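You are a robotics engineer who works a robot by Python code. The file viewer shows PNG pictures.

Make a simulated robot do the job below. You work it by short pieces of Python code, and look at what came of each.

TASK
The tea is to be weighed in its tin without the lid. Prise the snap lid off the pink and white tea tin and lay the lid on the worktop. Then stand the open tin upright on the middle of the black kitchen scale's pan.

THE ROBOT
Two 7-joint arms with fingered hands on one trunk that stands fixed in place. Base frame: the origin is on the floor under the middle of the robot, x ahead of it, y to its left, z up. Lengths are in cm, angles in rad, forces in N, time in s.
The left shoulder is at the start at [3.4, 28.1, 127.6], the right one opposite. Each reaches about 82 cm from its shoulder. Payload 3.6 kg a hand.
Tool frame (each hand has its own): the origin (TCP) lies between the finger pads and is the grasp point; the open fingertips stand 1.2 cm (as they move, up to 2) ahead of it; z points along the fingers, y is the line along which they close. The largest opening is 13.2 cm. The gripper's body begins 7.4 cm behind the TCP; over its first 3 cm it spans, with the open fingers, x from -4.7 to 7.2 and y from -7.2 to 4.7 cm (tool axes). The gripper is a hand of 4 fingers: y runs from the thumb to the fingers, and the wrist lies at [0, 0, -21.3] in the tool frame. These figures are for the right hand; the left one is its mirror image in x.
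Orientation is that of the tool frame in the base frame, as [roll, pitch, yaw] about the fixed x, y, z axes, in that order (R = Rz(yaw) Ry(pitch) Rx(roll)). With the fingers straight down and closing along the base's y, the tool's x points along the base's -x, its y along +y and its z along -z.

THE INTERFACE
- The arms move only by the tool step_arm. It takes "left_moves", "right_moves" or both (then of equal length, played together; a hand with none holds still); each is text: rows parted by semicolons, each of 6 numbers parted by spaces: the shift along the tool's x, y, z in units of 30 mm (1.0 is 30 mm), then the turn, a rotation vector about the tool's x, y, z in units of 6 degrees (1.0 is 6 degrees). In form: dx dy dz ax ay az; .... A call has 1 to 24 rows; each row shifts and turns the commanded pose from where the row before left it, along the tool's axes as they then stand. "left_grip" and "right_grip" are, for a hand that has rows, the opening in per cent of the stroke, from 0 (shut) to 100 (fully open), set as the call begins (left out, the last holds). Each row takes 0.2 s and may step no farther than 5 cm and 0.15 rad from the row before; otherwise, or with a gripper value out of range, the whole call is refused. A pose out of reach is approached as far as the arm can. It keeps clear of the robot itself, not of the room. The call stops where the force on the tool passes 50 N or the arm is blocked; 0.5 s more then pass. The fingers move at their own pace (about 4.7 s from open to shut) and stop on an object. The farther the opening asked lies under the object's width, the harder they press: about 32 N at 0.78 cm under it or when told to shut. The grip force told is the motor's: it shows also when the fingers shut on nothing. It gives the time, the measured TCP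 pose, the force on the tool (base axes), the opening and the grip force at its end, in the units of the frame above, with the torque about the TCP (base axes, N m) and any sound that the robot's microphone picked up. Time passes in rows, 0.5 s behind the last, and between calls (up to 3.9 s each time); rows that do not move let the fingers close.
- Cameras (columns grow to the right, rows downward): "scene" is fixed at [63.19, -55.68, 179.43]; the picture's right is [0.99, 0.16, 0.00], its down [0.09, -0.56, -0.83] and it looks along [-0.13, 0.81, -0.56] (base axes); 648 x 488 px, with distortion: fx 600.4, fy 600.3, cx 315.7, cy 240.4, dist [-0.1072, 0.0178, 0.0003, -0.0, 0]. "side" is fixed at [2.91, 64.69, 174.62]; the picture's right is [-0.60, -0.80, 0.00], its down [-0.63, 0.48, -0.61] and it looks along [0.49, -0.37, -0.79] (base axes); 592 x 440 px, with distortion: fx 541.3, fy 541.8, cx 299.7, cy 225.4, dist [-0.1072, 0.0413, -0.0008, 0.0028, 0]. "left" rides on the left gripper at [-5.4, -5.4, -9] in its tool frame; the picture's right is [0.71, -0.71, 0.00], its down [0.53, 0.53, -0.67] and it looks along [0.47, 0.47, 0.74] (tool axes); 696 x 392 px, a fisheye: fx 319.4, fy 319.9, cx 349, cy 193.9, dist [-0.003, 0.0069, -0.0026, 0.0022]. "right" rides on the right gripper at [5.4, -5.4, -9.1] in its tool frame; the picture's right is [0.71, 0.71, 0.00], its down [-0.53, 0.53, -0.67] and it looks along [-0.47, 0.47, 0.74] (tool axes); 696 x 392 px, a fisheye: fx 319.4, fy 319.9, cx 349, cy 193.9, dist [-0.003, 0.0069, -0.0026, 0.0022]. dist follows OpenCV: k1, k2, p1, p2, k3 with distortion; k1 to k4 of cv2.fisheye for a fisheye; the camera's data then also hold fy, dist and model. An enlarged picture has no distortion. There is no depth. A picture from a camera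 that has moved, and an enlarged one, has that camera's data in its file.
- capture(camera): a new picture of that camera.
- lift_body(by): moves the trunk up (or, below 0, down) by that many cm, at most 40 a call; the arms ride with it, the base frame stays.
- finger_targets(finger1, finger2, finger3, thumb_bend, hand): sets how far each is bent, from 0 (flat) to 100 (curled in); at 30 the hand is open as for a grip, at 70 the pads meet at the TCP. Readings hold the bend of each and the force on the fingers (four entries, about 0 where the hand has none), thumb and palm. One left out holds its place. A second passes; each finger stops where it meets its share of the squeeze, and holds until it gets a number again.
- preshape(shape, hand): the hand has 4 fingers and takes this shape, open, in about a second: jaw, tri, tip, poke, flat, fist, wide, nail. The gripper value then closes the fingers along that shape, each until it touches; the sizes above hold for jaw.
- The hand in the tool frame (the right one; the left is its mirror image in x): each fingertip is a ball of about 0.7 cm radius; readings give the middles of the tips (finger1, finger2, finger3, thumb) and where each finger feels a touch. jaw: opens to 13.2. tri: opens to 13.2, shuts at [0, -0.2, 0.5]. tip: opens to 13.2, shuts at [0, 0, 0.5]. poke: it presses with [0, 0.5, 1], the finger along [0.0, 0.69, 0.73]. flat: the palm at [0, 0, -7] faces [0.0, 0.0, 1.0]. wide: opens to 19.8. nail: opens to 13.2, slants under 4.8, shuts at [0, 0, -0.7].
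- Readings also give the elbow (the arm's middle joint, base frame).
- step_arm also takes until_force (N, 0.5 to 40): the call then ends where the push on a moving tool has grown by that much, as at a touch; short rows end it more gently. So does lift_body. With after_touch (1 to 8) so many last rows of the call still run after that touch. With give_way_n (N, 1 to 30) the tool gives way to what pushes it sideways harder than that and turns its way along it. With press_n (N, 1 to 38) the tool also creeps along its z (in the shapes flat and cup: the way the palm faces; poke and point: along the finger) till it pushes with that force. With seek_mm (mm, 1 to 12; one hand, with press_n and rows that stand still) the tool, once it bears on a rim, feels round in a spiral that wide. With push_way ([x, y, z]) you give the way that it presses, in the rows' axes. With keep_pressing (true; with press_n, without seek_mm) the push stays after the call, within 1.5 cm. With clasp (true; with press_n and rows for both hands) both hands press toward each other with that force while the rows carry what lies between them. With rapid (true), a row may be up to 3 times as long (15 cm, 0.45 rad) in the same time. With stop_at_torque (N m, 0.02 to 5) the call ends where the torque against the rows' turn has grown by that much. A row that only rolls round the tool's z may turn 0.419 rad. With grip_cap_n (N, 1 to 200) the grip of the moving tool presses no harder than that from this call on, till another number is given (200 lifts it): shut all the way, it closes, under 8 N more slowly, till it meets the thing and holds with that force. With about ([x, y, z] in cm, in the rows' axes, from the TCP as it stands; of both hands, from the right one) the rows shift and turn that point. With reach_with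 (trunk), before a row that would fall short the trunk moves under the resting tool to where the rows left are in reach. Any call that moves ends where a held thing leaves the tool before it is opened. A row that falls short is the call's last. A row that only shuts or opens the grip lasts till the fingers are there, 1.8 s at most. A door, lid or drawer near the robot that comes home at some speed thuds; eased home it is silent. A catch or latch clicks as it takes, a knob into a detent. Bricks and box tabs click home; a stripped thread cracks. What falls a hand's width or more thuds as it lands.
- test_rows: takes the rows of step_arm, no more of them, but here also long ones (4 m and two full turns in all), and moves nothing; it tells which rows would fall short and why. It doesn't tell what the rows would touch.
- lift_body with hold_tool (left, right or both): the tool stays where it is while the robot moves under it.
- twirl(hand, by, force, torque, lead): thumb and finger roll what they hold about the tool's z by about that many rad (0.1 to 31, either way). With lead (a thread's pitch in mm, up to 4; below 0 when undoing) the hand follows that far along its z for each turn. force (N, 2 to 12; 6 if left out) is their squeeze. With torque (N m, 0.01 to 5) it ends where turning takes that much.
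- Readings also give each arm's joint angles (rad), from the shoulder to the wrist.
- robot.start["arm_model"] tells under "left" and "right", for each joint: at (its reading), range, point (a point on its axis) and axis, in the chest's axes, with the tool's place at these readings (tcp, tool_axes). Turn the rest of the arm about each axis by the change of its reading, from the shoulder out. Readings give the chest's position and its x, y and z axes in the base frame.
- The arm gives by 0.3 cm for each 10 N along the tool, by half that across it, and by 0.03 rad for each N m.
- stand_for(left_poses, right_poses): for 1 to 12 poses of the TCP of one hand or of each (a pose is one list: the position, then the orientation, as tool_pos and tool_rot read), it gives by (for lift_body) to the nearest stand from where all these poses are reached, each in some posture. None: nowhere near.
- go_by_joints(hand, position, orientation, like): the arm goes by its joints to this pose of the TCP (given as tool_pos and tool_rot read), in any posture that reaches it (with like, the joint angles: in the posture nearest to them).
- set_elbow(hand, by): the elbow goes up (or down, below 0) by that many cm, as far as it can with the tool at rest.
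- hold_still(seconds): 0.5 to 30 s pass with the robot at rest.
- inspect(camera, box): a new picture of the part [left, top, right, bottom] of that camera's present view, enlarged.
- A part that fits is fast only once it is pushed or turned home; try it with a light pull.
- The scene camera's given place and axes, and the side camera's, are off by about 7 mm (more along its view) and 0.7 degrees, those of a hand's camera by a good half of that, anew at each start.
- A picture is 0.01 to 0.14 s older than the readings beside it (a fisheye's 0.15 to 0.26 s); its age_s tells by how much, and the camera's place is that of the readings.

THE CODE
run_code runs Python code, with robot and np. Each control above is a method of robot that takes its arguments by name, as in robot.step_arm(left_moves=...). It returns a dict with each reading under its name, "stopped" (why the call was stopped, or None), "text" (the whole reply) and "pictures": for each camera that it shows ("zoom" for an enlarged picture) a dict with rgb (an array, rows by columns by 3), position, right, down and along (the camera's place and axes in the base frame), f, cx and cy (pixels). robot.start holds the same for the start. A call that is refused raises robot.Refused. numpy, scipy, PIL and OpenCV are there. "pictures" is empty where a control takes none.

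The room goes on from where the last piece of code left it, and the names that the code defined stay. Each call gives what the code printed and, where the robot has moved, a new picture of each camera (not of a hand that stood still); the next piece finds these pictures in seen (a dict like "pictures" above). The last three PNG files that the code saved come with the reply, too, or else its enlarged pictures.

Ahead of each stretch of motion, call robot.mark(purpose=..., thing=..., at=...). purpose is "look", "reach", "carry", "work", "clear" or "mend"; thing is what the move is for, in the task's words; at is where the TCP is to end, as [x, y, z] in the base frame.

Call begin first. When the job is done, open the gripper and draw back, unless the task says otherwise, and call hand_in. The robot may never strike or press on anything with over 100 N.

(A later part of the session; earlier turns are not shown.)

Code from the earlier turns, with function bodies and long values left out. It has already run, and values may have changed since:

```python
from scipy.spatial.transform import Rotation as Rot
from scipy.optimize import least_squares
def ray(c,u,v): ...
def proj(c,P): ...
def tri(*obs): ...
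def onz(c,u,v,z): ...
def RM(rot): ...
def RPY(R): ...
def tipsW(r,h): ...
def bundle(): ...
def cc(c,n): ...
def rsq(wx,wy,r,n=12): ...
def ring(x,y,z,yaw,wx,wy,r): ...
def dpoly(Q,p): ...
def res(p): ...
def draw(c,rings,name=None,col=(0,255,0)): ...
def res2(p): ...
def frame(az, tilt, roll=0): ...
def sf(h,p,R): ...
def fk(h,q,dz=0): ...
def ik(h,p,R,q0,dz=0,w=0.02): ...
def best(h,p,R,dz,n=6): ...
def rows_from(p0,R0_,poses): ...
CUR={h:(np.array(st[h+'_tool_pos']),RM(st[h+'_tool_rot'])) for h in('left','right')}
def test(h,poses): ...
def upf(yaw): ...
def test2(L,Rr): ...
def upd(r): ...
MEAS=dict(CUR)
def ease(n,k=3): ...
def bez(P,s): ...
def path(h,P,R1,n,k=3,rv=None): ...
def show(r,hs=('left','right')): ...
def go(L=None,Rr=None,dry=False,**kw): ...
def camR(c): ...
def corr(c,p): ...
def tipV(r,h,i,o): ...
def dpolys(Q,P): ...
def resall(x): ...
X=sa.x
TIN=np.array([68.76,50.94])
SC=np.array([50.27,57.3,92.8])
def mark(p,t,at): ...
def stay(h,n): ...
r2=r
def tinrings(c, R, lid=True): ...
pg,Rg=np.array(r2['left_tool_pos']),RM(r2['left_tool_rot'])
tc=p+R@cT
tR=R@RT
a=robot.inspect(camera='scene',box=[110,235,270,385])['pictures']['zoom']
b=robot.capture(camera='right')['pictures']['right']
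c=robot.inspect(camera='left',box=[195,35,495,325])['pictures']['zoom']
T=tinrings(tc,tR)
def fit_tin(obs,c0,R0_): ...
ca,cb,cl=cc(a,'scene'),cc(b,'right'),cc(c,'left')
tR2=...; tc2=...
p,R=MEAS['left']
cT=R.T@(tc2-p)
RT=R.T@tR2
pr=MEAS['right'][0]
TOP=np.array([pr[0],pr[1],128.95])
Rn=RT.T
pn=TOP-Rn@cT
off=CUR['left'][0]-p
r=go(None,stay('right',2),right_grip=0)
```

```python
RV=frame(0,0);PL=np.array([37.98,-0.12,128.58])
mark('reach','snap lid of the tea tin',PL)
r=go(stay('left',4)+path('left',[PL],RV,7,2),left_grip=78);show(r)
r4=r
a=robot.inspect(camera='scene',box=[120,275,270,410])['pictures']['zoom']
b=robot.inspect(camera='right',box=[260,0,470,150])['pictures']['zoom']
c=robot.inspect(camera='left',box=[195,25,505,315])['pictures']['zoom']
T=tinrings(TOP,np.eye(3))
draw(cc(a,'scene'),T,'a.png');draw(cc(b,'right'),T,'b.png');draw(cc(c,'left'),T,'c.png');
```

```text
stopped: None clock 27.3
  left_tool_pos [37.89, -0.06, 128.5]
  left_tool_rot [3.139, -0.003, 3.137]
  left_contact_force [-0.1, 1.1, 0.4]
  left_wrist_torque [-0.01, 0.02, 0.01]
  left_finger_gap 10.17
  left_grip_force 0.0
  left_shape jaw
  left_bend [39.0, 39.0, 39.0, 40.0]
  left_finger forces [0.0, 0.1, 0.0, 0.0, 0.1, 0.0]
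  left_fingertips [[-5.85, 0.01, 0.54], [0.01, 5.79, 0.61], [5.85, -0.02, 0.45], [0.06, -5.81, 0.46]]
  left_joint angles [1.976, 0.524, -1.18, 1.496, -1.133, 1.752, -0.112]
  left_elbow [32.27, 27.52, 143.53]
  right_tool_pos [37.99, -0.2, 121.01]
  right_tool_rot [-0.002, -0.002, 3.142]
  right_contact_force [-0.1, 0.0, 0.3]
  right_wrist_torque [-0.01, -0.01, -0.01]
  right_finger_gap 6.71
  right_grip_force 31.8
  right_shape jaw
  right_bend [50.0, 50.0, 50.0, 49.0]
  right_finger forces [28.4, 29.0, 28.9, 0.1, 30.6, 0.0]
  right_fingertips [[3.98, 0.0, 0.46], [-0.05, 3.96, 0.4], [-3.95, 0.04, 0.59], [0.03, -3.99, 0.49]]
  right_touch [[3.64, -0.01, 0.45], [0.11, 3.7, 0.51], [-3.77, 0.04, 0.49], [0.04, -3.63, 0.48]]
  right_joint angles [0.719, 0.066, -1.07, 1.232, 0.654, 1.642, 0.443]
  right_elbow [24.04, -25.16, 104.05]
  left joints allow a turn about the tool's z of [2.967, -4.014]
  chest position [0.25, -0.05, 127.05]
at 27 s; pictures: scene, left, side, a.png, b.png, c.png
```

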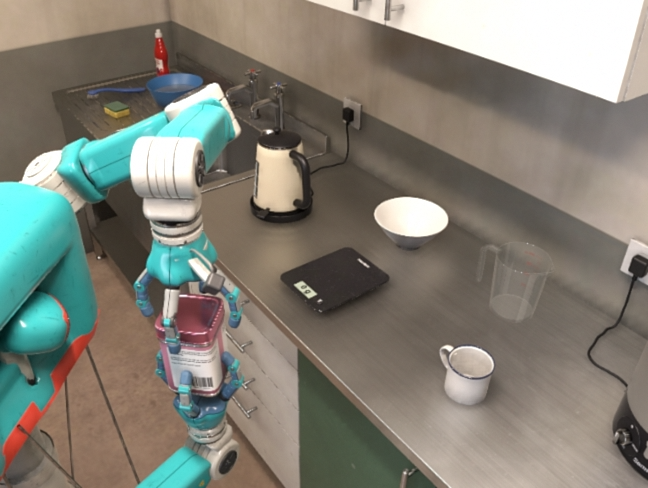

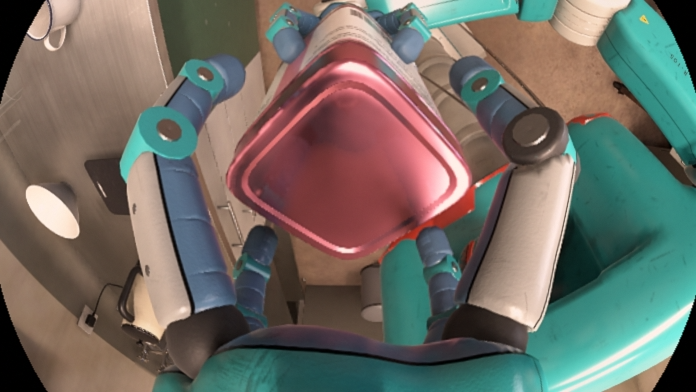

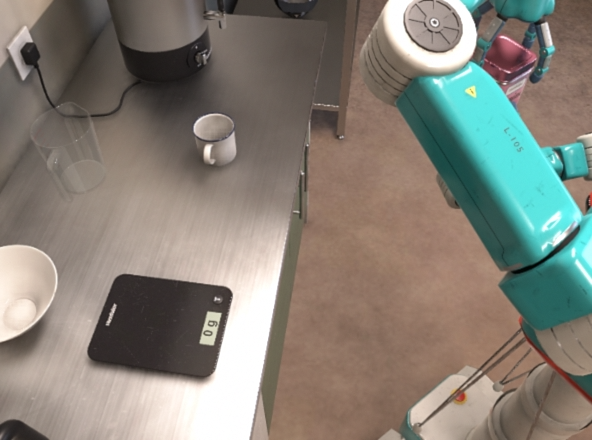

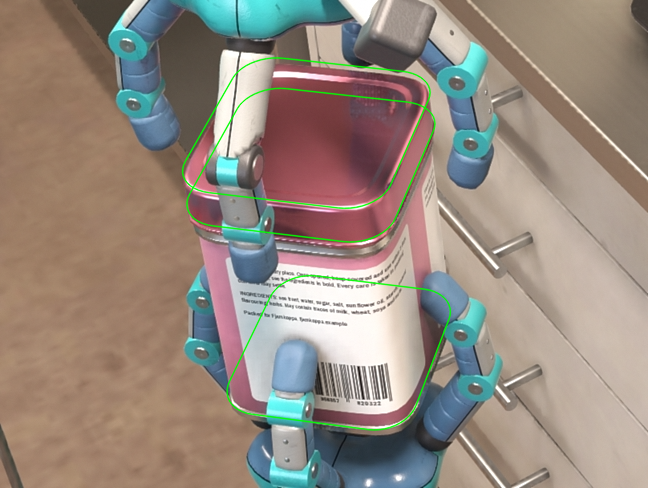

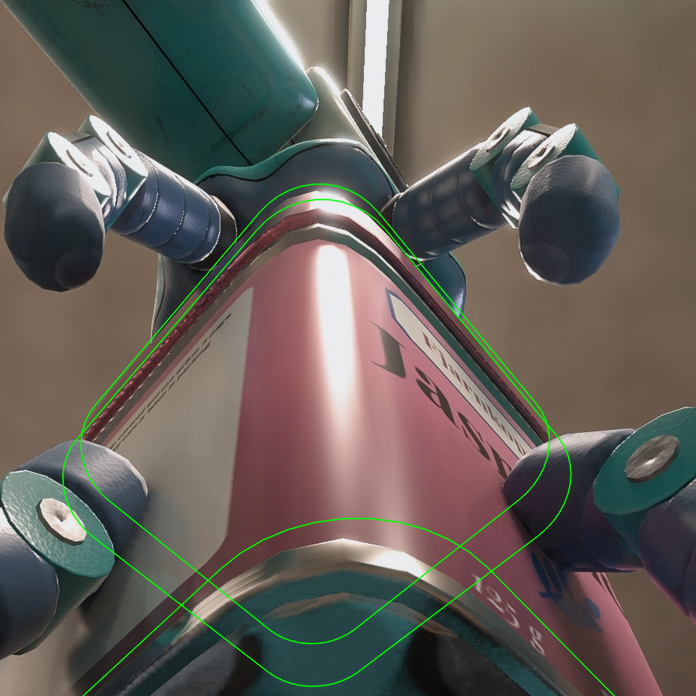

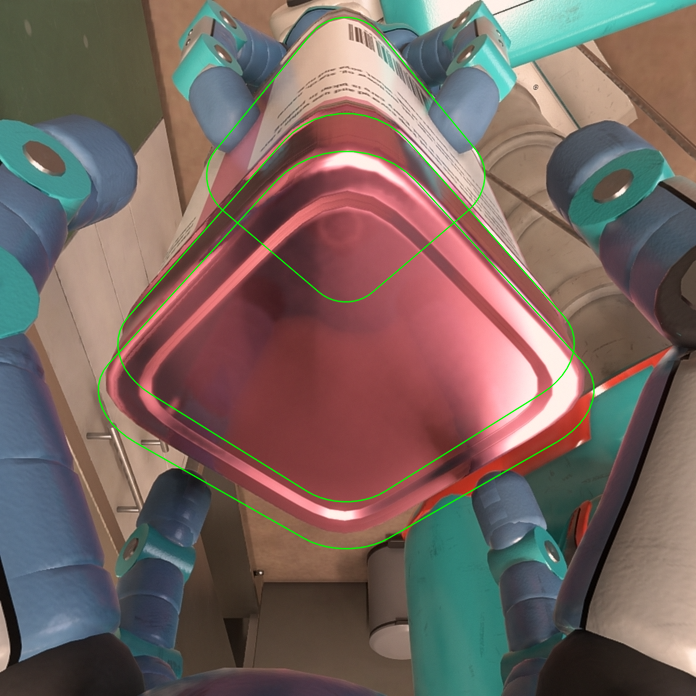

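```python
tc3,tR3=fit_tin([(cc(a,'scene'),0,[(290,71),(400,77),(428,98),(405,152),(378,198),(340,210),(280,205),(195,192),(185,168)]),
(cc(a,'scene'),1,[(290,237),(360,243),(200,226)]),(cc(a,'scene'),2,[(250,419),(340,430),(385,430),(415,410)]),
(cc(c,'left'),0,[(105,380),(130,422),(220,475),(310,523),(345,533),(385,524),(470,474),(560,424),(587,385),(345,152)]),
(cc(c,'left'),1,[(345,104),(285,140),(200,232),(410,145),(500,246)]),(cc(c,'left'),2,[(345,10),(320,22),(375,24)])],TOP,np.eye(3))
print(tc3,np.degrees(RPY(tR3)))
PL=np.array([38.02,-0.15,float(np.clip(tc3[2]-0.9+0.5+0.08,128.3,128.58))]);print(PL)
mark('reach','snap lid of the tea tin',PL)
r=go(path('left',[PL],RV,2,0)+[(PL,RV)]*8,left_grip=0,grip_cap_n=200);show(r)
a=robot.inspect(camera='scene',box=[135,285,255,375])['pictures']['zoom']
b=robot.inspect(camera='right',box=[280,0,450,110])['pictures']['zoom']
```

```text
rms 0.0741568964403425
[ 37.835  -0.068 128.62 ] [-0.863 -0.443  0.411]
[ 38.02  -0.15 128.3 ]
stopped: None clock 29.8
  left_tool_pos [37.89, -0.12, 128.31]
  left_tool_rot [3.139, -0.001, 3.137]
  left_contact_force [-0.3, 1.0, -1.2]
  left_mean force [-0.21, -0.03, 0.09]
  left_wrist_torque [0.01, 0.0, 0.0]
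  left_finger_gap 7.47
  left_grip_force 32.1
  left_shape jaw
  left_bend [47.0, 48.0, 48.0, 46.0]
  left_finger forces [27.9, 28.2, 28.3, 0.0, 31.1, 0.0]
  left_fingertips [[-4.41, 0.06, 0.5], [0.06, 4.29, 0.51], [4.44, 0.01, 0.54], [0.05, -4.54, 0.45]]
  left_touch [[-4.09, 0.05, 0.46], [-0.04, 3.9, 0.47], [4.01, -0.1, 0.54], [-0.04, -4.2, 0.56]]
  left_joint angles [1.972, 0.524, -1.182, 1.501, -1.138, 1.747, -0.11]
  left_elbow [31.97, 27.81, 143.44]
  right_tool_pos [37.99, -0.19, 121.05]
  right_tool_rot [-0.002, -0.002, 3.142]
  right_contact_force [-0.4, 0.4, 0.2]
  right_mean force [0.43, 0.13, 0.18]
  right_wrist_torque [-0.01, 0.05, 0.01]
  right_finger_gap 6.71
  right_grip_force 32.0
  right_shape jaw
  right_bend [50.0, 50.0, 50.0, 49.0]
  right_finger forces [28.2, 29.3, 29.0, 0.0, 30.6, 0.0]
  right_fingertips [[3.98, 0.0, 0.46], [-0.05, 3.96, 0.4], [-3.95, 0.04, 0.59], [0.03, -3.99, 0.49]]
  right_touch [[3.56, -0.04, 0.49], [0.11, 3.69, 0.4], [-3.71, 0.01, 0.53], [-0.03, -3.68, 0.53]]
  right_joint angles [0.719, 0.066, -1.07, 1.234, 0.654, 1.641, 0.442]
  right_elbow [24.04, -25.16, 104.05]
  left joints allow a turn about the tool's z of [2.967, -4.014]
  chest position [0.25, -0.06, 127.05]
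at 30 s; pictures: scene, left, side, 116_zoom.png, 117_zoom.png
```

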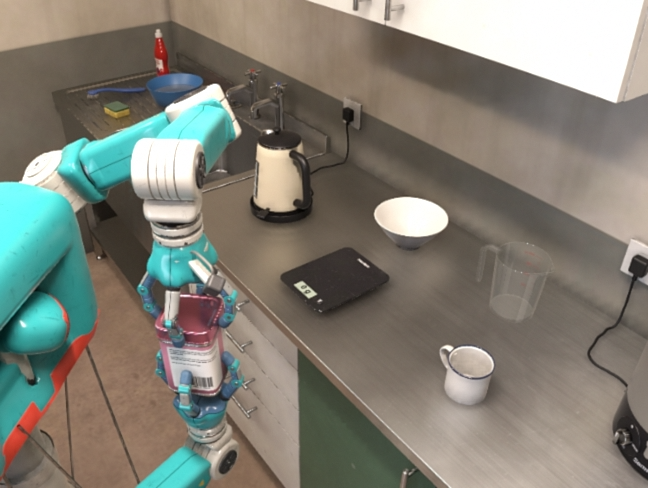

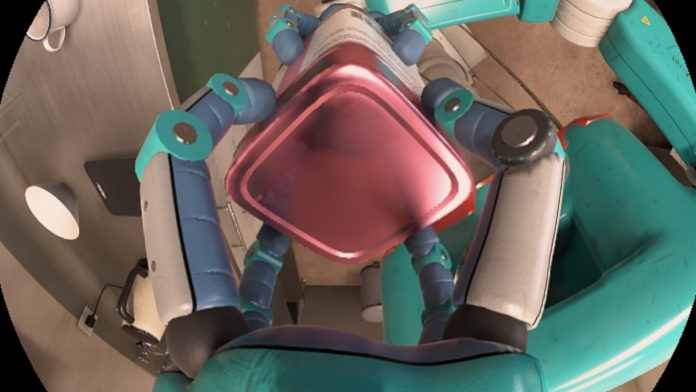

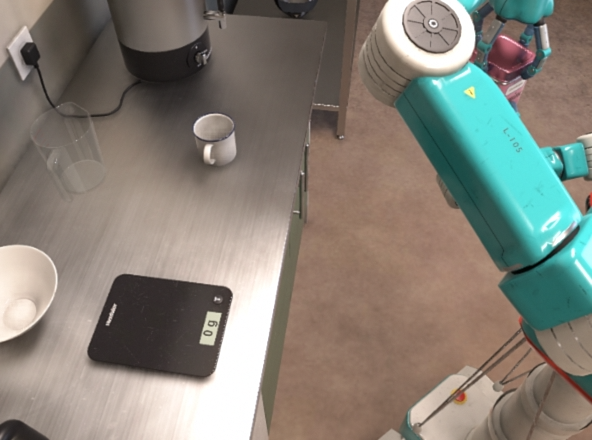

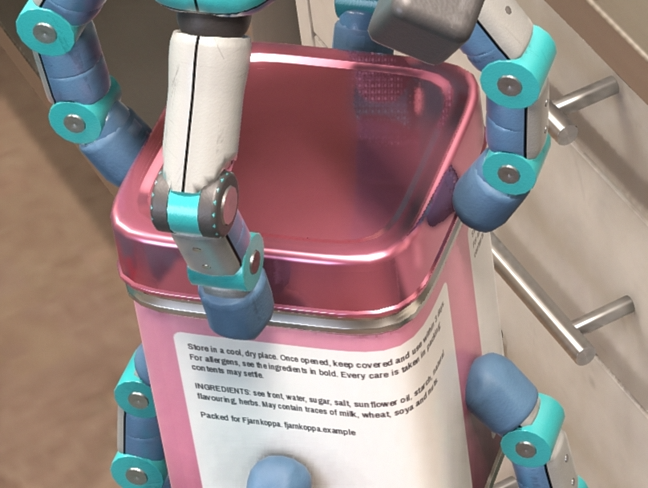

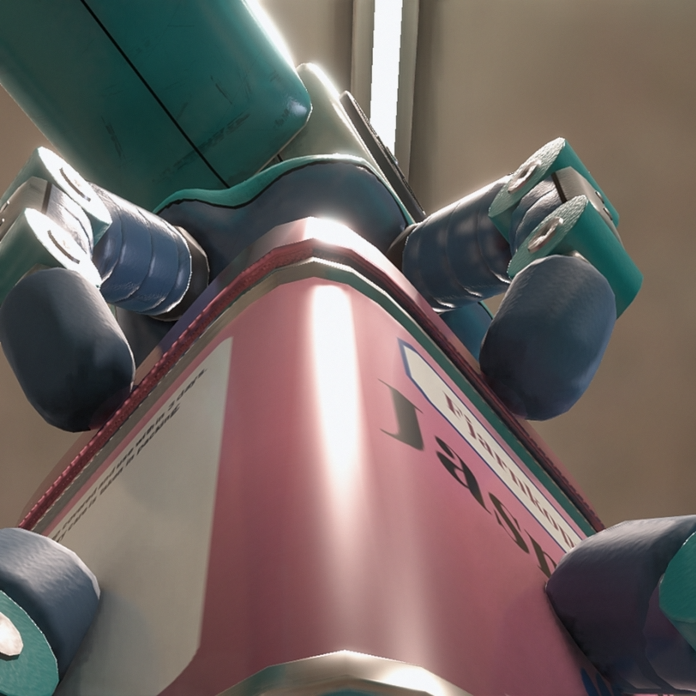

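```python
r5=r
mark('work','snap lid of the tea tin',PL+[0,0,1.2])
r=go(path('left',[PL+[0,0,1.2]],frame(0,2.5),8,1));show(r)
a=robot.inspect(camera='scene',box=[135,280,255,370])['pictures']['zoom']
```

```text
stopped: None clock 31.9
  left_tool_pos [37.88, -0.03, 129.38]
  left_tool_rot [3.137, 0.039, 3.137]
  left_contact_force [0.1, -0.7, 0.7]
  left_wrist_torque [-0.01, -0.02, 0.0]
  left_finger_gap 7.47
  left_grip_force 31.7
  left_shape jaw
  left_bend [47.0, 48.0, 48.0, 46.0]
  left_finger forces [28.4, 28.3, 28.4, 0.1, 31.3, 0.0]
  left_fingertips [[-4.41, 0.06, 0.5], [0.06, 4.29, 0.51], [4.44, 0.01, 0.54], [0.05, -4.54, 0.45]]
  left_touch [[-4.14, -0.03, 0.52], [0.01, 3.93, 0.53], [4.1, -0.04, 0.43], [-0.08, -4.18, 0.57]]
  left_joint angles [1.998, 0.529, -1.175, 1.503, -1.15, 1.754, -0.105]
  left_elbow [31.8, 27.51, 144.15]
  right_tool_pos [37.98, -0.19, 121.02]
  right_tool_rot [-0.002, -0.002, 3.142]
  right_contact_force [1.0, 0.8, 0.5]
  right_wrist_torque [-0.03, 0.05, -0.02]
  right_finger_gap 6.71
  right_grip_force 32.3
  right_shape jaw
  right_bend [50.0, 50.0, 50.0, 49.0]
  right_finger forces [28.2, 30.0, 28.8, 0.0, 30.3, 0.0]
  right_fingertips [[3.98, 0.0, 0.46], [-0.05, 3.96, 0.4], [-3.95, 0.04, 0.59], [0.03, -3.99, 0.49]]
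  right_touch [[3.6, -0.02, 0.5], [-0.1, 3.71, 0.38], [-3.72, -0.01, 0.53], [0.07, -3.69, 0.51]]
  right_joint angles [0.719, 0.066, -1.07, 1.232, 0.654, 1.642, 0.443]
  right_elbow [24.04, -25.16, 104.05]
  left joints allow a turn about the tool's z of [2.967, -4.014]
  chest position [0.25, -0.06, 127.05]
  heard pop
at 32 s; pictures: scene, left, side, 121_zoom.png
```

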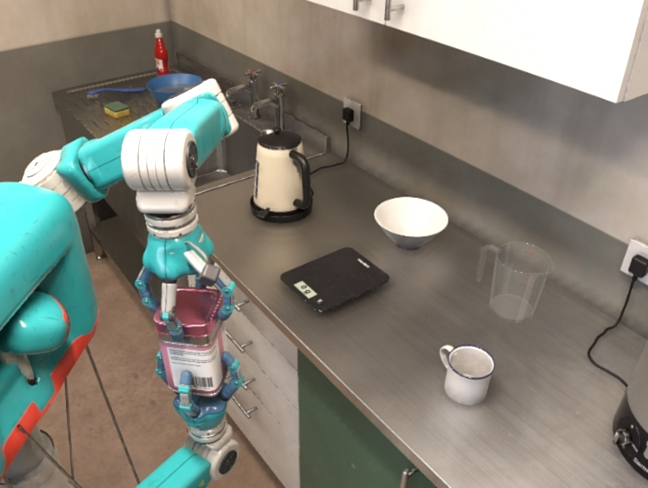

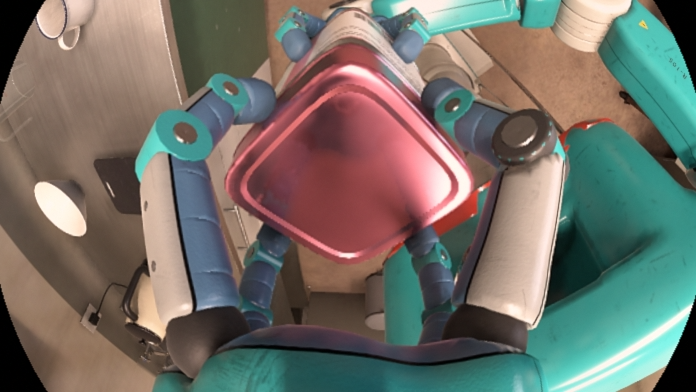

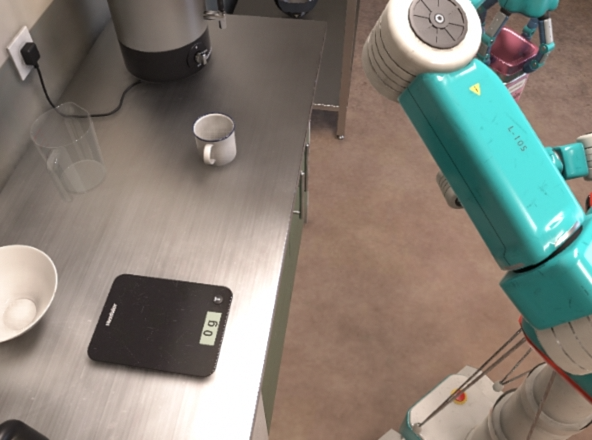

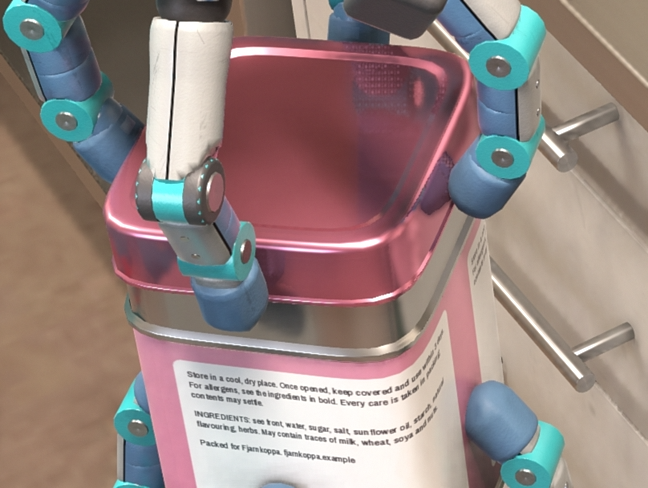

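```python
LP=np.array([58.5,38.0,92.3])
mark('carry','lid, onto the worktop',LP)
up=[(PL+[0,0,2.0],frame(0,2)),(PL+[0,0,3.0],frame(0,1)),(PL+[0,0,4.2],RV)]
Pb=[up[-1][0],(40,8,139),(58.5,38,122),LP+[0,0,1.8]]
Lp=up+[(bez(Pb,s_),RV) for s_ in ease(21,4)]
d=np.diff([p for p,R in Lp],axis=0);print(np.linalg.norm(d,axis=1).max())
r=go(Lp);show(r,('left',))
assert not r['stopped']
r=go(path('left',[LP-[0,0,.8]],RV,13,0),until_force=3);show(r,('left',))
a=robot.inspect(camera='scene',box=[325,285,435,370])['pictures']['zoom']
b=robot.inspect(camera='scene',box=[125,280,265,410])['pictures']['zoom']
c=robot.inspect(camera='side',box=[430,25,560,140])['pictures']['zoom']
```

```text
4.592224455620422
stopped: None clock 37.9
  left_tool_pos [58.62, 38.04, 94.09]
  left_tool_rot [-3.139, 0.002, 3.139]
  left_contact_force [0.0, 0.0, 0.2]
  left_wrist_torque [0.0, -0.01, -0.01]
  left_finger_gap 7.46
  left_grip_force 31.8
  left_shape jaw
  left_bend [47.0, 49.0, 48.0, 46.0]
  left_finger forces [29.2, 28.5, 28.8, 0.0, 30.8, 0.0]
  left_fingertips [[-4.41, 0.06, 0.5], [-0.08, 4.19, 0.51], [4.44, 0.01, 0.54], [0.05, -4.54, 0.45]]
  left_touch [[-4.07, 0.04, 0.54], [-0.03, 3.9, 0.51], [4.12, 0.01, 0.49], [0.0, -4.15, 0.52]]
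  left_joint angles [1.257, 0.824, -1.457, 0.876, -1.457, 1.262, -1.295]
  left_elbow [31.17, 42.88, 123.96]
  left joints allow a turn about the tool's z of [1.571, -4.363]
  chest position [0.24, 0.02, 126.95]
stopped: stopped in row 12 (left hand): the force on the tool changed by as much as was asked; the commanded pose now lies on the row's line, as far along as the tool got clock 40.7
  left_tool_pos [58.44, 38.16, 92.42]
  left_tool_rot [-3.14, 0.002, 3.139]
  left_contact_force [-0.1, -0.6, 0.3]
  left_wrist_torque [-0.01, 0.01, -0.02]
  left_finger_gap 7.46
  left_grip_force 32.1
  left_shape jaw
  left_bend [47.0, 49.0, 48.0, 46.0]
  left_finger forces [29.2, 28.6, 29.7, 0.0, 30.9, 0.0]
  left_fingertips [[-4.41, 0.06, 0.5], [-0.08, 4.19, 0.51], [4.44, 0.01, 0.54], [0.05, -4.54, 0.45]]
  left_touch [[-4.13, -0.01, 0.54], [-0.06, 3.91, 0.46], [4.09, 0.02, 0.51], [-0.06, -4.19, 0.52]]
  left_joint angles [1.23, 0.798, -1.459, 0.836, -1.461, 1.236, -1.314]
  left_elbow [31.15, 42.1, 123.03]
  left joints allow a turn about the tool's z of [1.571, -4.363]
  chest position [0.23, 0.01, 126.95]
  stopped in row 12 (left hand) the force on the tool changed by as much as was asked; the commanded pose now lies on the row's line, as far along as the tool got
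at 41 s; pictures: scene, left, side, 127_zoom.png, 128_zoom.png, 129_zoom.png
```

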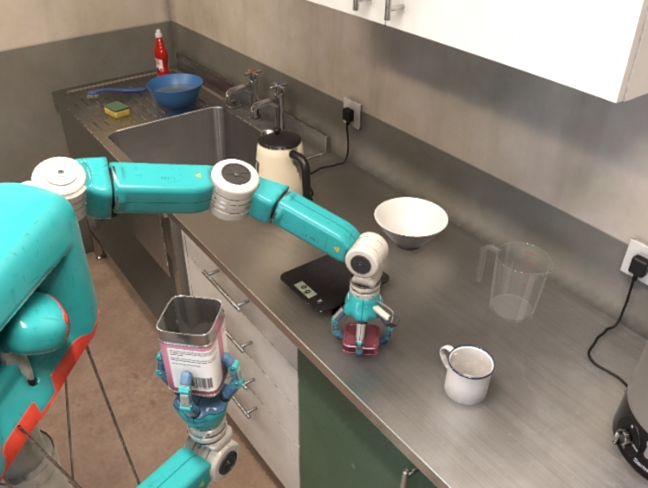

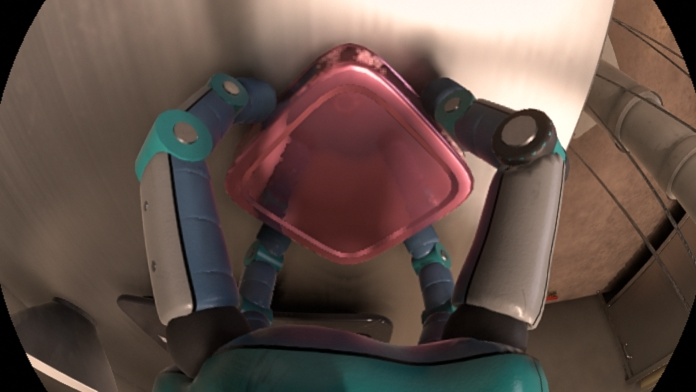

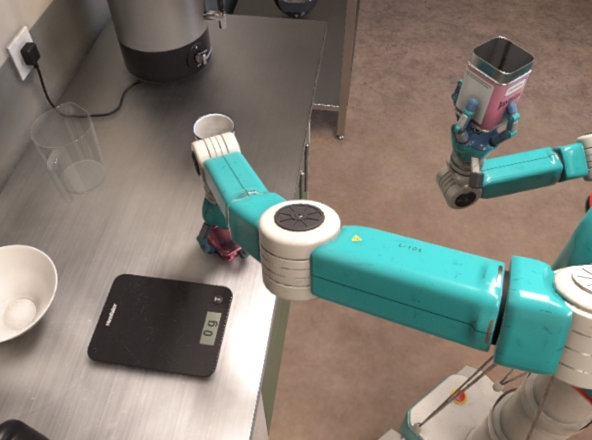

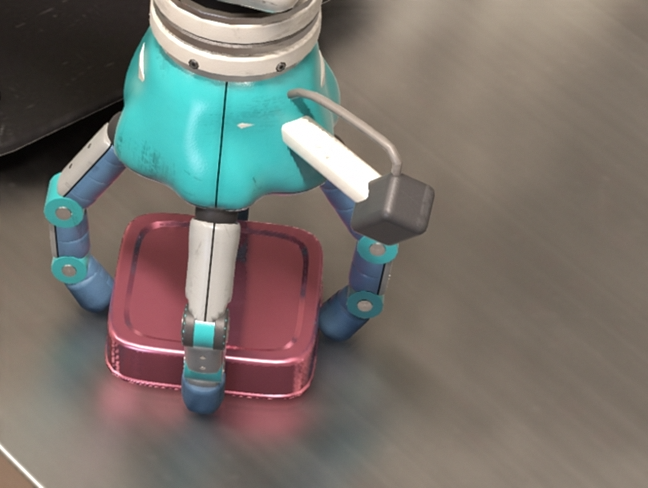

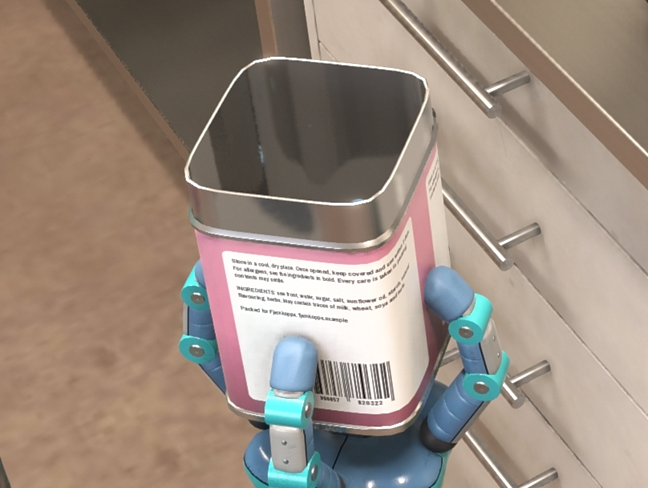

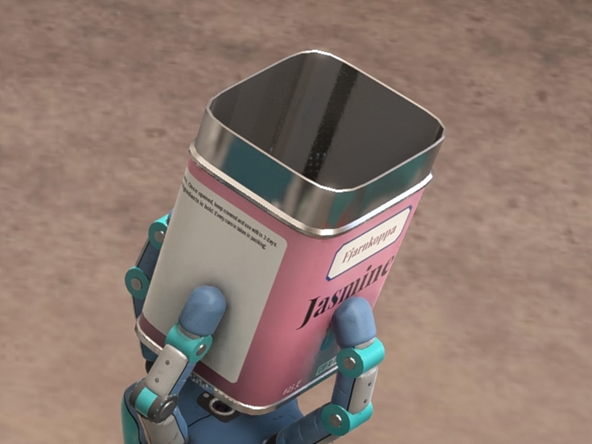

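```python
CUR['left']=(np.array([58.5,38.0,92.42]),RV)
mark('clear','lid',[58.5,38,95])
r=go(stay('left',4)+[(np.array([58.5,38,93.2]),RV),(np.array([58.5,38,95.]),RV)],left_grip=84);print(r['stopped'],r['left_tool_pos'],r['left_finger_gap'],r['left_finger forces'])
assert not r['stopped']
PT=np.array([37.98,-0.18,126.15])
mark('reach','open tea tin',PT)
Lp=path('left',[(56,33,122),(39.5,3,141),PT+[0,0,5.5]],RV,24,4)
P_=np.array([p for p,R in Lp]);print(P_[-12:],np.linalg.norm(np.diff(P_,axis=0),axis=1).max())
assert all(p[2]>131.2 for p in P_ if np.linalg.norm(p[:2]-PT[:2])<13)
r=go(Lp);show(r)
```

```text
None [58.53, 38.05, 94.79] 11.07 [0.0, 0.1, 0.0, 0.0, 0.0, 0.0]
[[ 46.492  15.684 128.904]
 [ 45.14   13.193 130.564]
 [ 43.839  10.794 131.921]
 [ 42.61    8.524 132.96 ]
 [ 41.476   6.424 133.665]
 [ 40.458   4.532 134.021]
 [ 39.577   2.886 134.013]
 [ 38.856   1.527 133.625]
 [ 38.409   0.671 133.031]
 [ 38.156   0.177 132.416]
 [ 38.03   -0.077 131.922]
 [ 37.98   -0.18  131.65 ]] 4.1037339901897925
stopped: None clock 49.1
  left_tool_pos [37.7, -0.1, 131.48]
  left_tool_rot [-3.14, 0.002, 3.139]
  left_contact_force [-0.1, 0.0, 0.4]
  left_wrist_torque [0.03, -0.03, 0.01]
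  left_finger_gap 11.07
  left_grip_force 0.0
  left_shape jaw
  left_bend [36.0, 36.0, 36.0, 37.0]
  left_finger forces [0.1, 0.0, 0.0, 0.0, 0.0, 0.0]
  left_fingertips [[-6.18, -0.01, 0.52], [0.02, 6.2, 0.66], [6.16, 0.02, 0.51], [0.01, -6.22, 0.5]]
  left_joint angles [2.08, 0.543, -1.244, 1.431, -1.04, 1.744, -0.169]
  left_elbow [30.68, 27.36, 146.51]
  right_tool_pos [38.05, -0.22, 120.78]
  right_tool_rot [-0.002, -0.002, 3.142]
  right_contact_force [0.4, 0.2, 0.0]
  right_wrist_torque [-0.04, -0.01, 0.01]
  right_finger_gap 6.75
  right_grip_force 31.7
  right_shape jaw
  right_bend [50.0, 50.0, 50.0, 49.0]
  right_finger forces [28.2, 30.0, 29.8, 0.0, 28.0, 0.1]
  right_fingertips [[3.98, 0.0, 0.46], [-0.05, 3.96, 0.4], [-3.95, 0.04, 0.59], [0.03, -3.99, 0.49]]
  right_touch [[3.76, -0.01, 0.49], [0.01, 3.66, 0.44], [-3.67, 0.02, 0.41], [-0.03, -3.63, 0.61]]
  right_joint angles [0.719, 0.066, -1.07, 1.232, 0.654, 1.642, 0.443]
  right_elbow [23.92, -25.14, 103.95]
  left joints allow a turn about the tool's z of [2.967, -4.014]
  chest position [0.23, 0.07, 126.95]
at 49 s; pictures: scene, left, side
```

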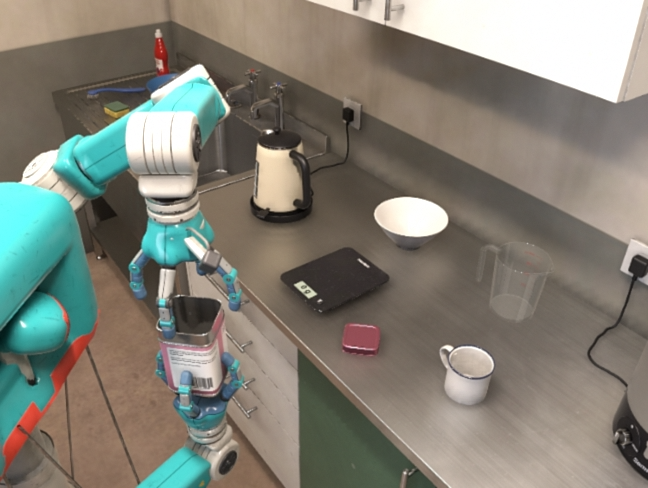

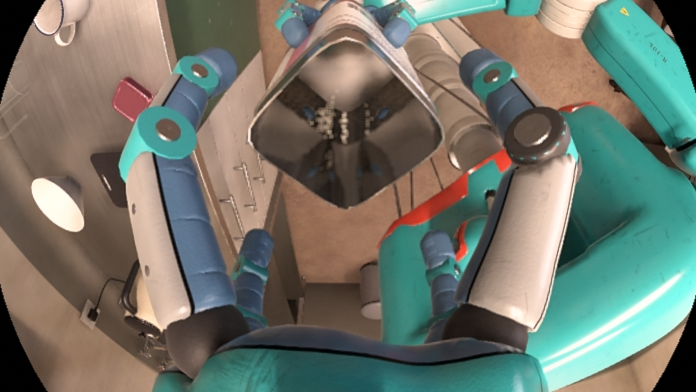

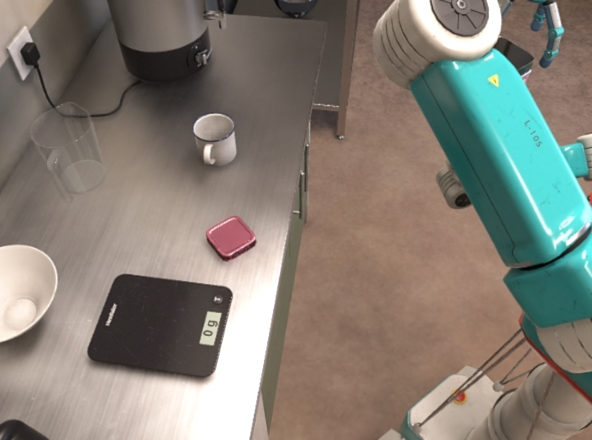

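```python
c0=robot.inspect(camera='left',box=[240,10,455,215])['pictures']['zoom']
PT=np.array([38.15,-0.26,126.05])
mark('reach','open tea tin',PT)
r=go(path('left',[PT],RV,6,2),left_grip=72);print(r['stopped'],r['left_tool_pos'],r['right_tool_pos'],r['left_finger forces'])
assert not r['stopped']
r=go(stay('left',2),left_grip=0,grip_cap_n=16);show(r)
a=robot.inspect(camera='scene',box=[120,275,270,410])['pictures']['zoom']
```

```text
None [38.05, -0.15, 125.84] [38.05, -0.22, 120.78] [0.0, 0.1, 0.1, 0.1, 0.0, 0.1]
stopped: None clock 53.1
  left_tool_pos [38.06, -0.14, 125.83]
  left_tool_rot [-3.139, 0.002, 3.139]
  left_contact_force [0.1, 0.8, 0.7]
  left_mean force [-0.31, 0.18, -0.12]
  left_wrist_torque [-0.01, 0.03, 0.02]
  left_finger_gap 6.8
  left_grip_force 16.8
  left_shape jaw
  left_bend [51.0, 50.0, 48.0, 49.0]
  left_finger forces [14.1, 14.1, 13.7, 0.1, 14.0, 0.0]
  left_fingertips [[-3.93, 0.07, 0.56], [-0.03, 3.92, 0.48], [4.23, 0.0, 0.54], [-0.03, -4.05, 0.54]]
  left_touch [[-3.53, 0.03, 0.49], [0.05, 3.69, 0.57], [3.94, -0.04, 0.52], [0.02, -3.73, 0.45]]
  left_joint angles [1.991, 0.543, -1.286, 1.545, -1.11, 1.641, -0.124]
  left_elbow [31.85, 27.93, 143.92]
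  right_tool_pos [38.06, -0.23, 120.81]
  right_tool_rot [-0.003, -0.002, 3.142]
  right_contact_force [1.5, 0.9, 0.5]
  right_mean force [0.01, -0.2, 0.02]
  right_wrist_torque [0.02, -0.01, -0.01]
  right_finger_gap 6.76
  right_grip_force 31.9
  right_shape jaw
  right_bend [50.0, 50.0, 50.0, 49.0]
  right_finger forces [28.1, 30.5, 30.0, 0.0, 27.3, 0.0]
  right_fingertips [[3.98, 0.0, 0.46], [-0.05, 3.96, 0.4], [-3.95, 0.04, 0.59], [0.03, -3.99, 0.49]]
  right_touch [[3.69, 0.01, 0.43], [0.02, 3.69, 0.4], [-3.69, -0.03, 0.53], [0.01, -3.67, 0.49]]
  right_joint angles [0.719, 0.066, -1.068, 1.232, 0.654, 1.644, 0.443]
  right_elbow [23.92, -25.14, 103.95]
  left joints allow a turn about the tool's z of [2.967, -4.014]
  chest position [0.23, 0.06, 126.95]
at 53 s; pictures: scene, left, side, 136_zoom.png, 141_zoom.png
```

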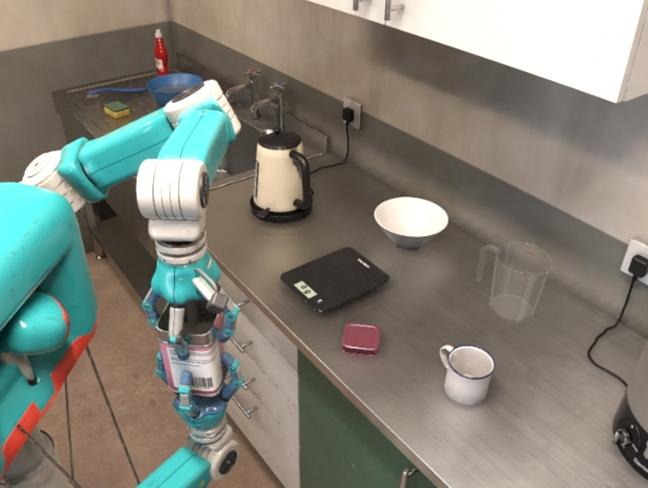

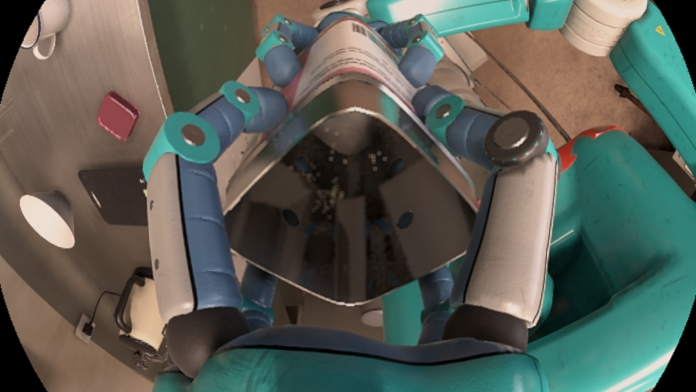

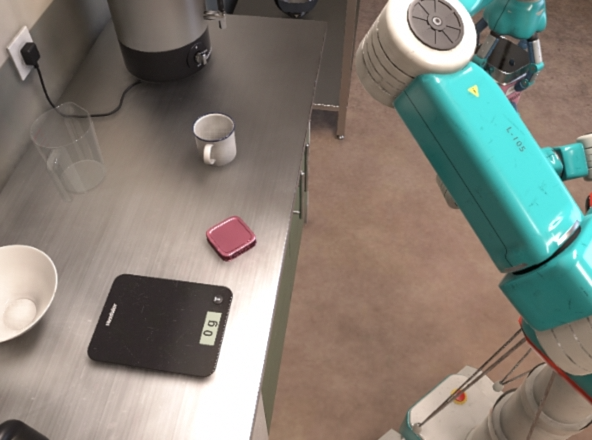

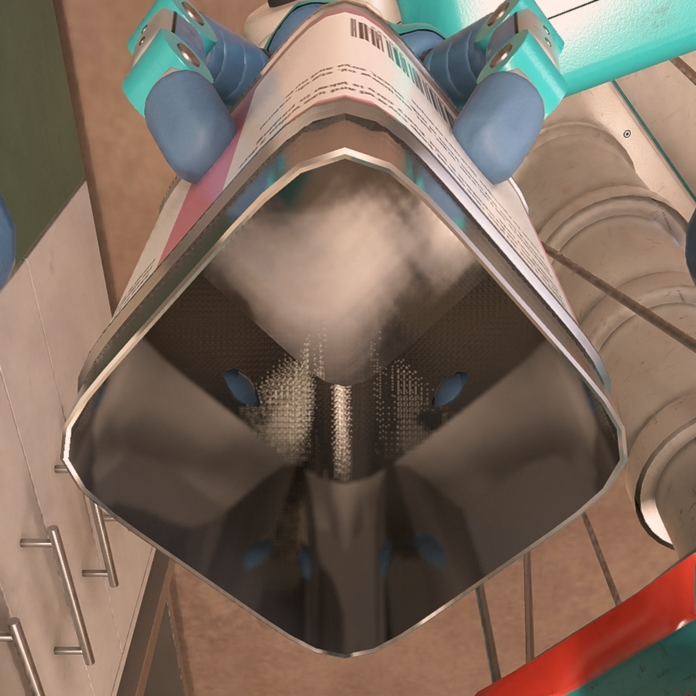

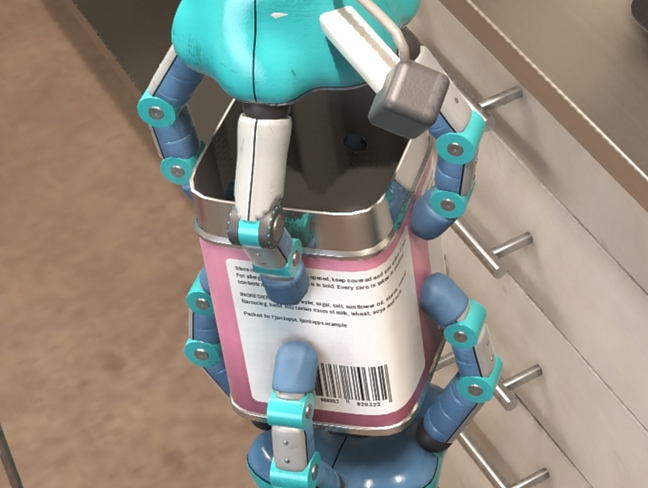

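```python
r6=r
mark('clear','open tea tin',MEAS['right'][0])
r=go(None,stay('right',6),right_grip=90);print(r['stopped'],r['right_finger_gap'],r['right_finger forces'],r['left_finger forces'],r['left_mean force'])
assert not r['stopped'] and r['right_finger_gap']>10 and min(r['left_finger forces'][:3])>8
u=np.array([np.cos(.784),np.sin(.784),0])
PS=SC+u*0.85+[0,0,9.0];print(PS)
mark('carry','open tea tin, onto the middle of the scale',PS)
up=[(PT+[0,0,z],RV) for z in(.7,2,3.8,5.8)]
Pb=[up[-1][0],(38.3,0,137),(40,10,136),(43,22,129)]
seg1=[bez(Pb,s_) for s_ in np.linspace(0,1,11)[1:]]
Pc=[Pb[-1],(47.5,40,118.5),(PS[0],PS[1],113),PS+[0,0,2.0]]
w_=np.array([1]*12+[.85,.7,.55,.4,.25,.12]);seg2=[bez(Pc,s_) for s_ in np.cumsum(w_)/w_.sum()]
pp=np.array([PT]+[p for p,R in up]+seg1+seg2);cum=np.concatenate([[0],np.cumsum(np.linalg.norm(np.diff(pp,axis=0),axis=1))])
sv=ease(24,4)*cum[-1]
P_=np.stack([np.interp(sv,cum,pp[:,i]) for i in range(3)],1)
Lp=[(p,frame(44.9*np.clip((s_-10)/(cum[-1]-10),0,1),0)) for p,s_ in zip(P_,sv)]
print(P_,np.linalg.norm(np.diff(P_,axis=0),axis=1).max())
assert all(p[2]>132.3 for p in P_ if 1<np.linalg.norm(p[:2]-PT[:2])<12.5)
r=go(Lp);show(r,('left',))
p,R=MEAS['left'];Rz=Rot.from_euler('z',.784).as_matrix()
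T=tinrings(p+R@[.15,-.06,-2.5],Rz,False)+[ring(*X[37:44])]
a=robot.inspect(camera='scene',box=[270,215,400,320])['pictures']['zoom'];draw(cc(a,'scene'),T,'a.png')
b=robot.inspect(camera='side',box=[70,250,245,388])['pictures']['zoom'];draw(cc(b,'side'),T,'b.png');
```

```text
None 11.85 [0.0, 0.0, 0.0, 0.0, 0.0, 0.0] [14.0, 14.3, 13.8, 0.0, 14.2, 0.0] [-0.19, -0.05, 0.02]
[ 50.872  57.9   101.8  ]
[[ 38.15   -0.26  126.823]
 [ 38.15   -0.26  128.369]
 [ 38.15   -0.26  130.688]
 [ 38.311   0.448 133.591]
 [ 38.98    3.835 135.032]
 [ 39.74    7.599 134.775]
 [ 40.513  11.272 133.871]
 [ 41.297  14.828 132.583]
 [ 42.093  18.268 131.012]
 [ 42.901  21.595 129.22 ]
 [ 43.71   24.888 127.364]
 [ 44.509  28.208 125.555]
 [ 45.294  31.559 123.796]
 [ 46.064  34.929 122.068]
 [ 46.819  38.308 120.351]
 [ 47.556  41.684 118.618]
 [ 48.273  45.037 116.835]
 [ 48.964  48.338 114.948]
 [ 49.614  51.52  112.855]
 [ 50.209  54.49  110.46 ]
 [ 50.595  56.459 108.119]
 [ 50.799  57.515 106.075]
 [ 50.863  57.854 104.571]
 [ 50.872  57.9   103.8  ]] 3.864991090170991
stopped: None clock 61.3
  left_tool_pos [50.83, 58.23, 103.66]
  left_tool_rot [3.139, -0.001, -2.363]
  left_contact_force [0.3, 0.1, -2.3]
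  left_wrist_torque [-0.01, 0.0, -0.01]
  left_finger_gap 6.79
  left_grip_force 16.6
  left_shape jaw
  left_bend [51.0, 50.0, 49.0, 49.0]
  left_finger forces [14.6, 14.2, 14.6, 0.1, 14.2, 0.0]
  left_fingertips [[-3.93, 0.07, 0.56], [-0.03, 3.92, 0.48], [4.23, 0.0, 0.54], [-0.03, -4.05, 0.54]]
  left_touch [[-3.58, -0.03, 0.5], [0.04, 3.74, 0.5], [3.88, -0.05, 0.51], [0.03, -3.68, 0.51]]
  left_joint angles [1.285, 1.286, -1.497, 0.962, -1.299, 1.358, -0.887]
  left_elbow [22.92, 52.8, 130.45]
  left joints allow a turn about the tool's z of [2.094, -3.84]
  chest position [0.25, -0.02, 126.88]
at 61 s; pictures: scene, right, left, side, a.png, b.png
```

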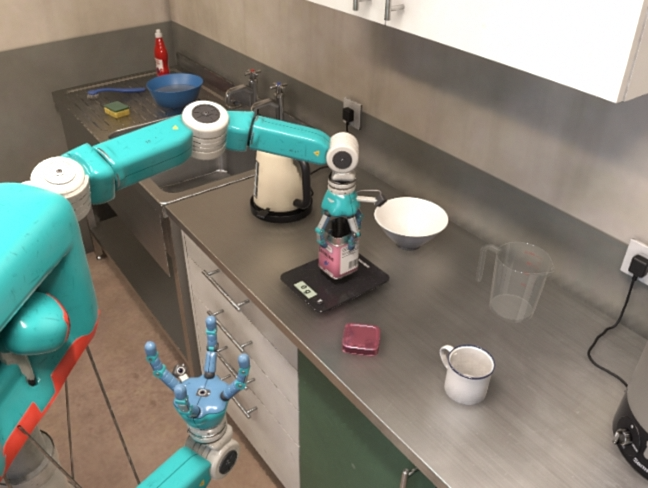

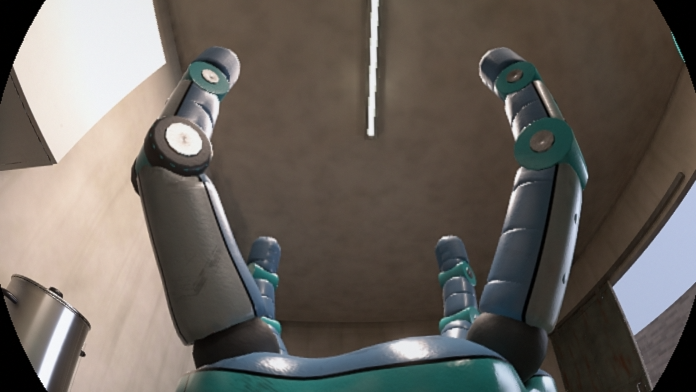

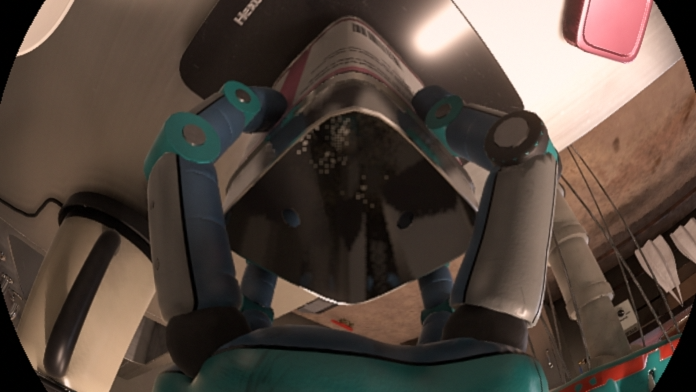

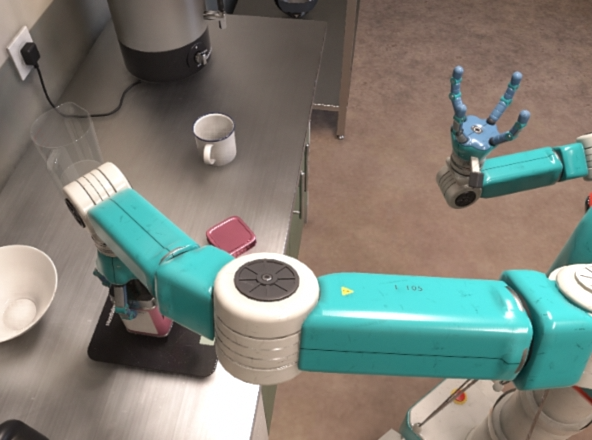

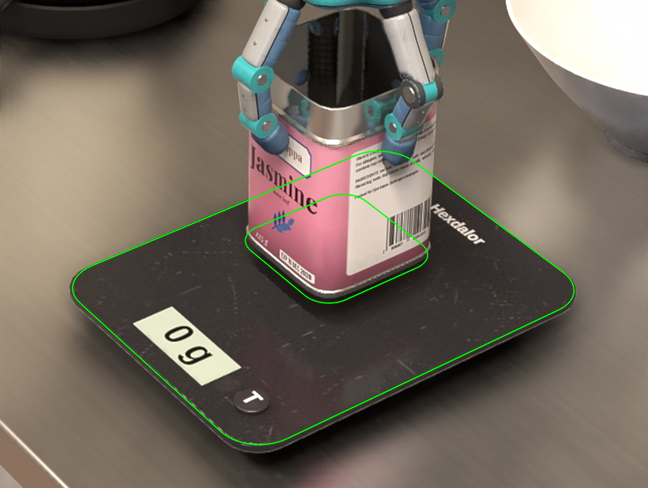

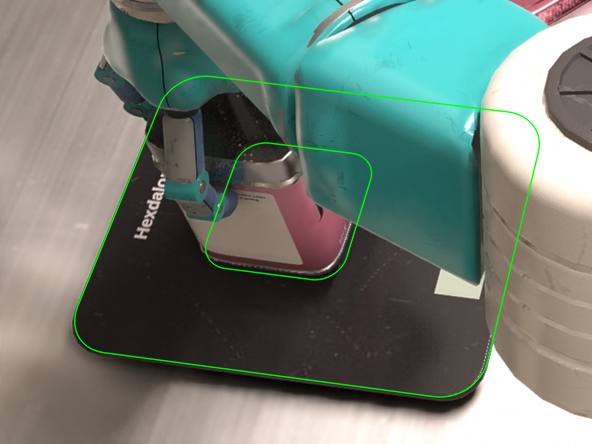

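```python
PS2=PS+[-.2,-.4,0];RS=CUR['left'][1]
mark('carry','open tea tin, onto the middle of the scale',PS2)
Lp=path('left',[PS2+[0,0,.8]],RS,3,0)+[(PS2+[0,0,.8-.15*i],RS) for i in range(1,13)]
r=go(Lp,until_force=3);show(r,('left',))
a=robot.inspect(camera='scene',box=[270,215,400,320])['pictures']['zoom']
```

```text
stopped: stopped in row 13 (left hand): the force on the tool changed by as much as was asked; the commanded pose now lies on the row's line, as far along as the tool got clock 64.4
  left_tool_pos [50.77, 57.6, 101.39]
  left_tool_rot [3.141, -0.001, -2.365]
  left_contact_force [0.3, 0.9, -0.4]
  left_wrist_torque [-0.08, 0.03, -0.03]
  left_finger_gap 6.79
  left_grip_force 16.0
  left_shape jaw
  left_bend [51.0, 50.0, 49.0, 49.0]
  left_finger forces [15.0, 14.6, 14.4, 0.1, 14.3, 0.1]
  left_fingertips [[-3.93, 0.07, 0.56], [-0.03, 3.92, 0.48], [4.23, 0.0, 0.54], [-0.03, -4.05, 0.54]]
  left_touch [[-3.48, 0.04, 0.56], [0.02, 3.73, 0.5], [3.9, -0.03, 0.47], [-0.09, -3.72, 0.5]]
  left_joint angles [1.244, 1.279, -1.499, 0.99, -1.302, 1.309, -0.864]
  left_elbow [23.03, 52.73, 129.45]
  left joints allow a turn about the tool's z of [2.094, -3.84]
  chest position [0.21, -0.03, 126.87]
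  stopped in row 13 (left hand) the force on the tool changed by as much as was asked; the commanded pose now lies on the row's line, as far along as the tool got
at 64 s; pictures: scene, left, side, 152_zoom.png
```

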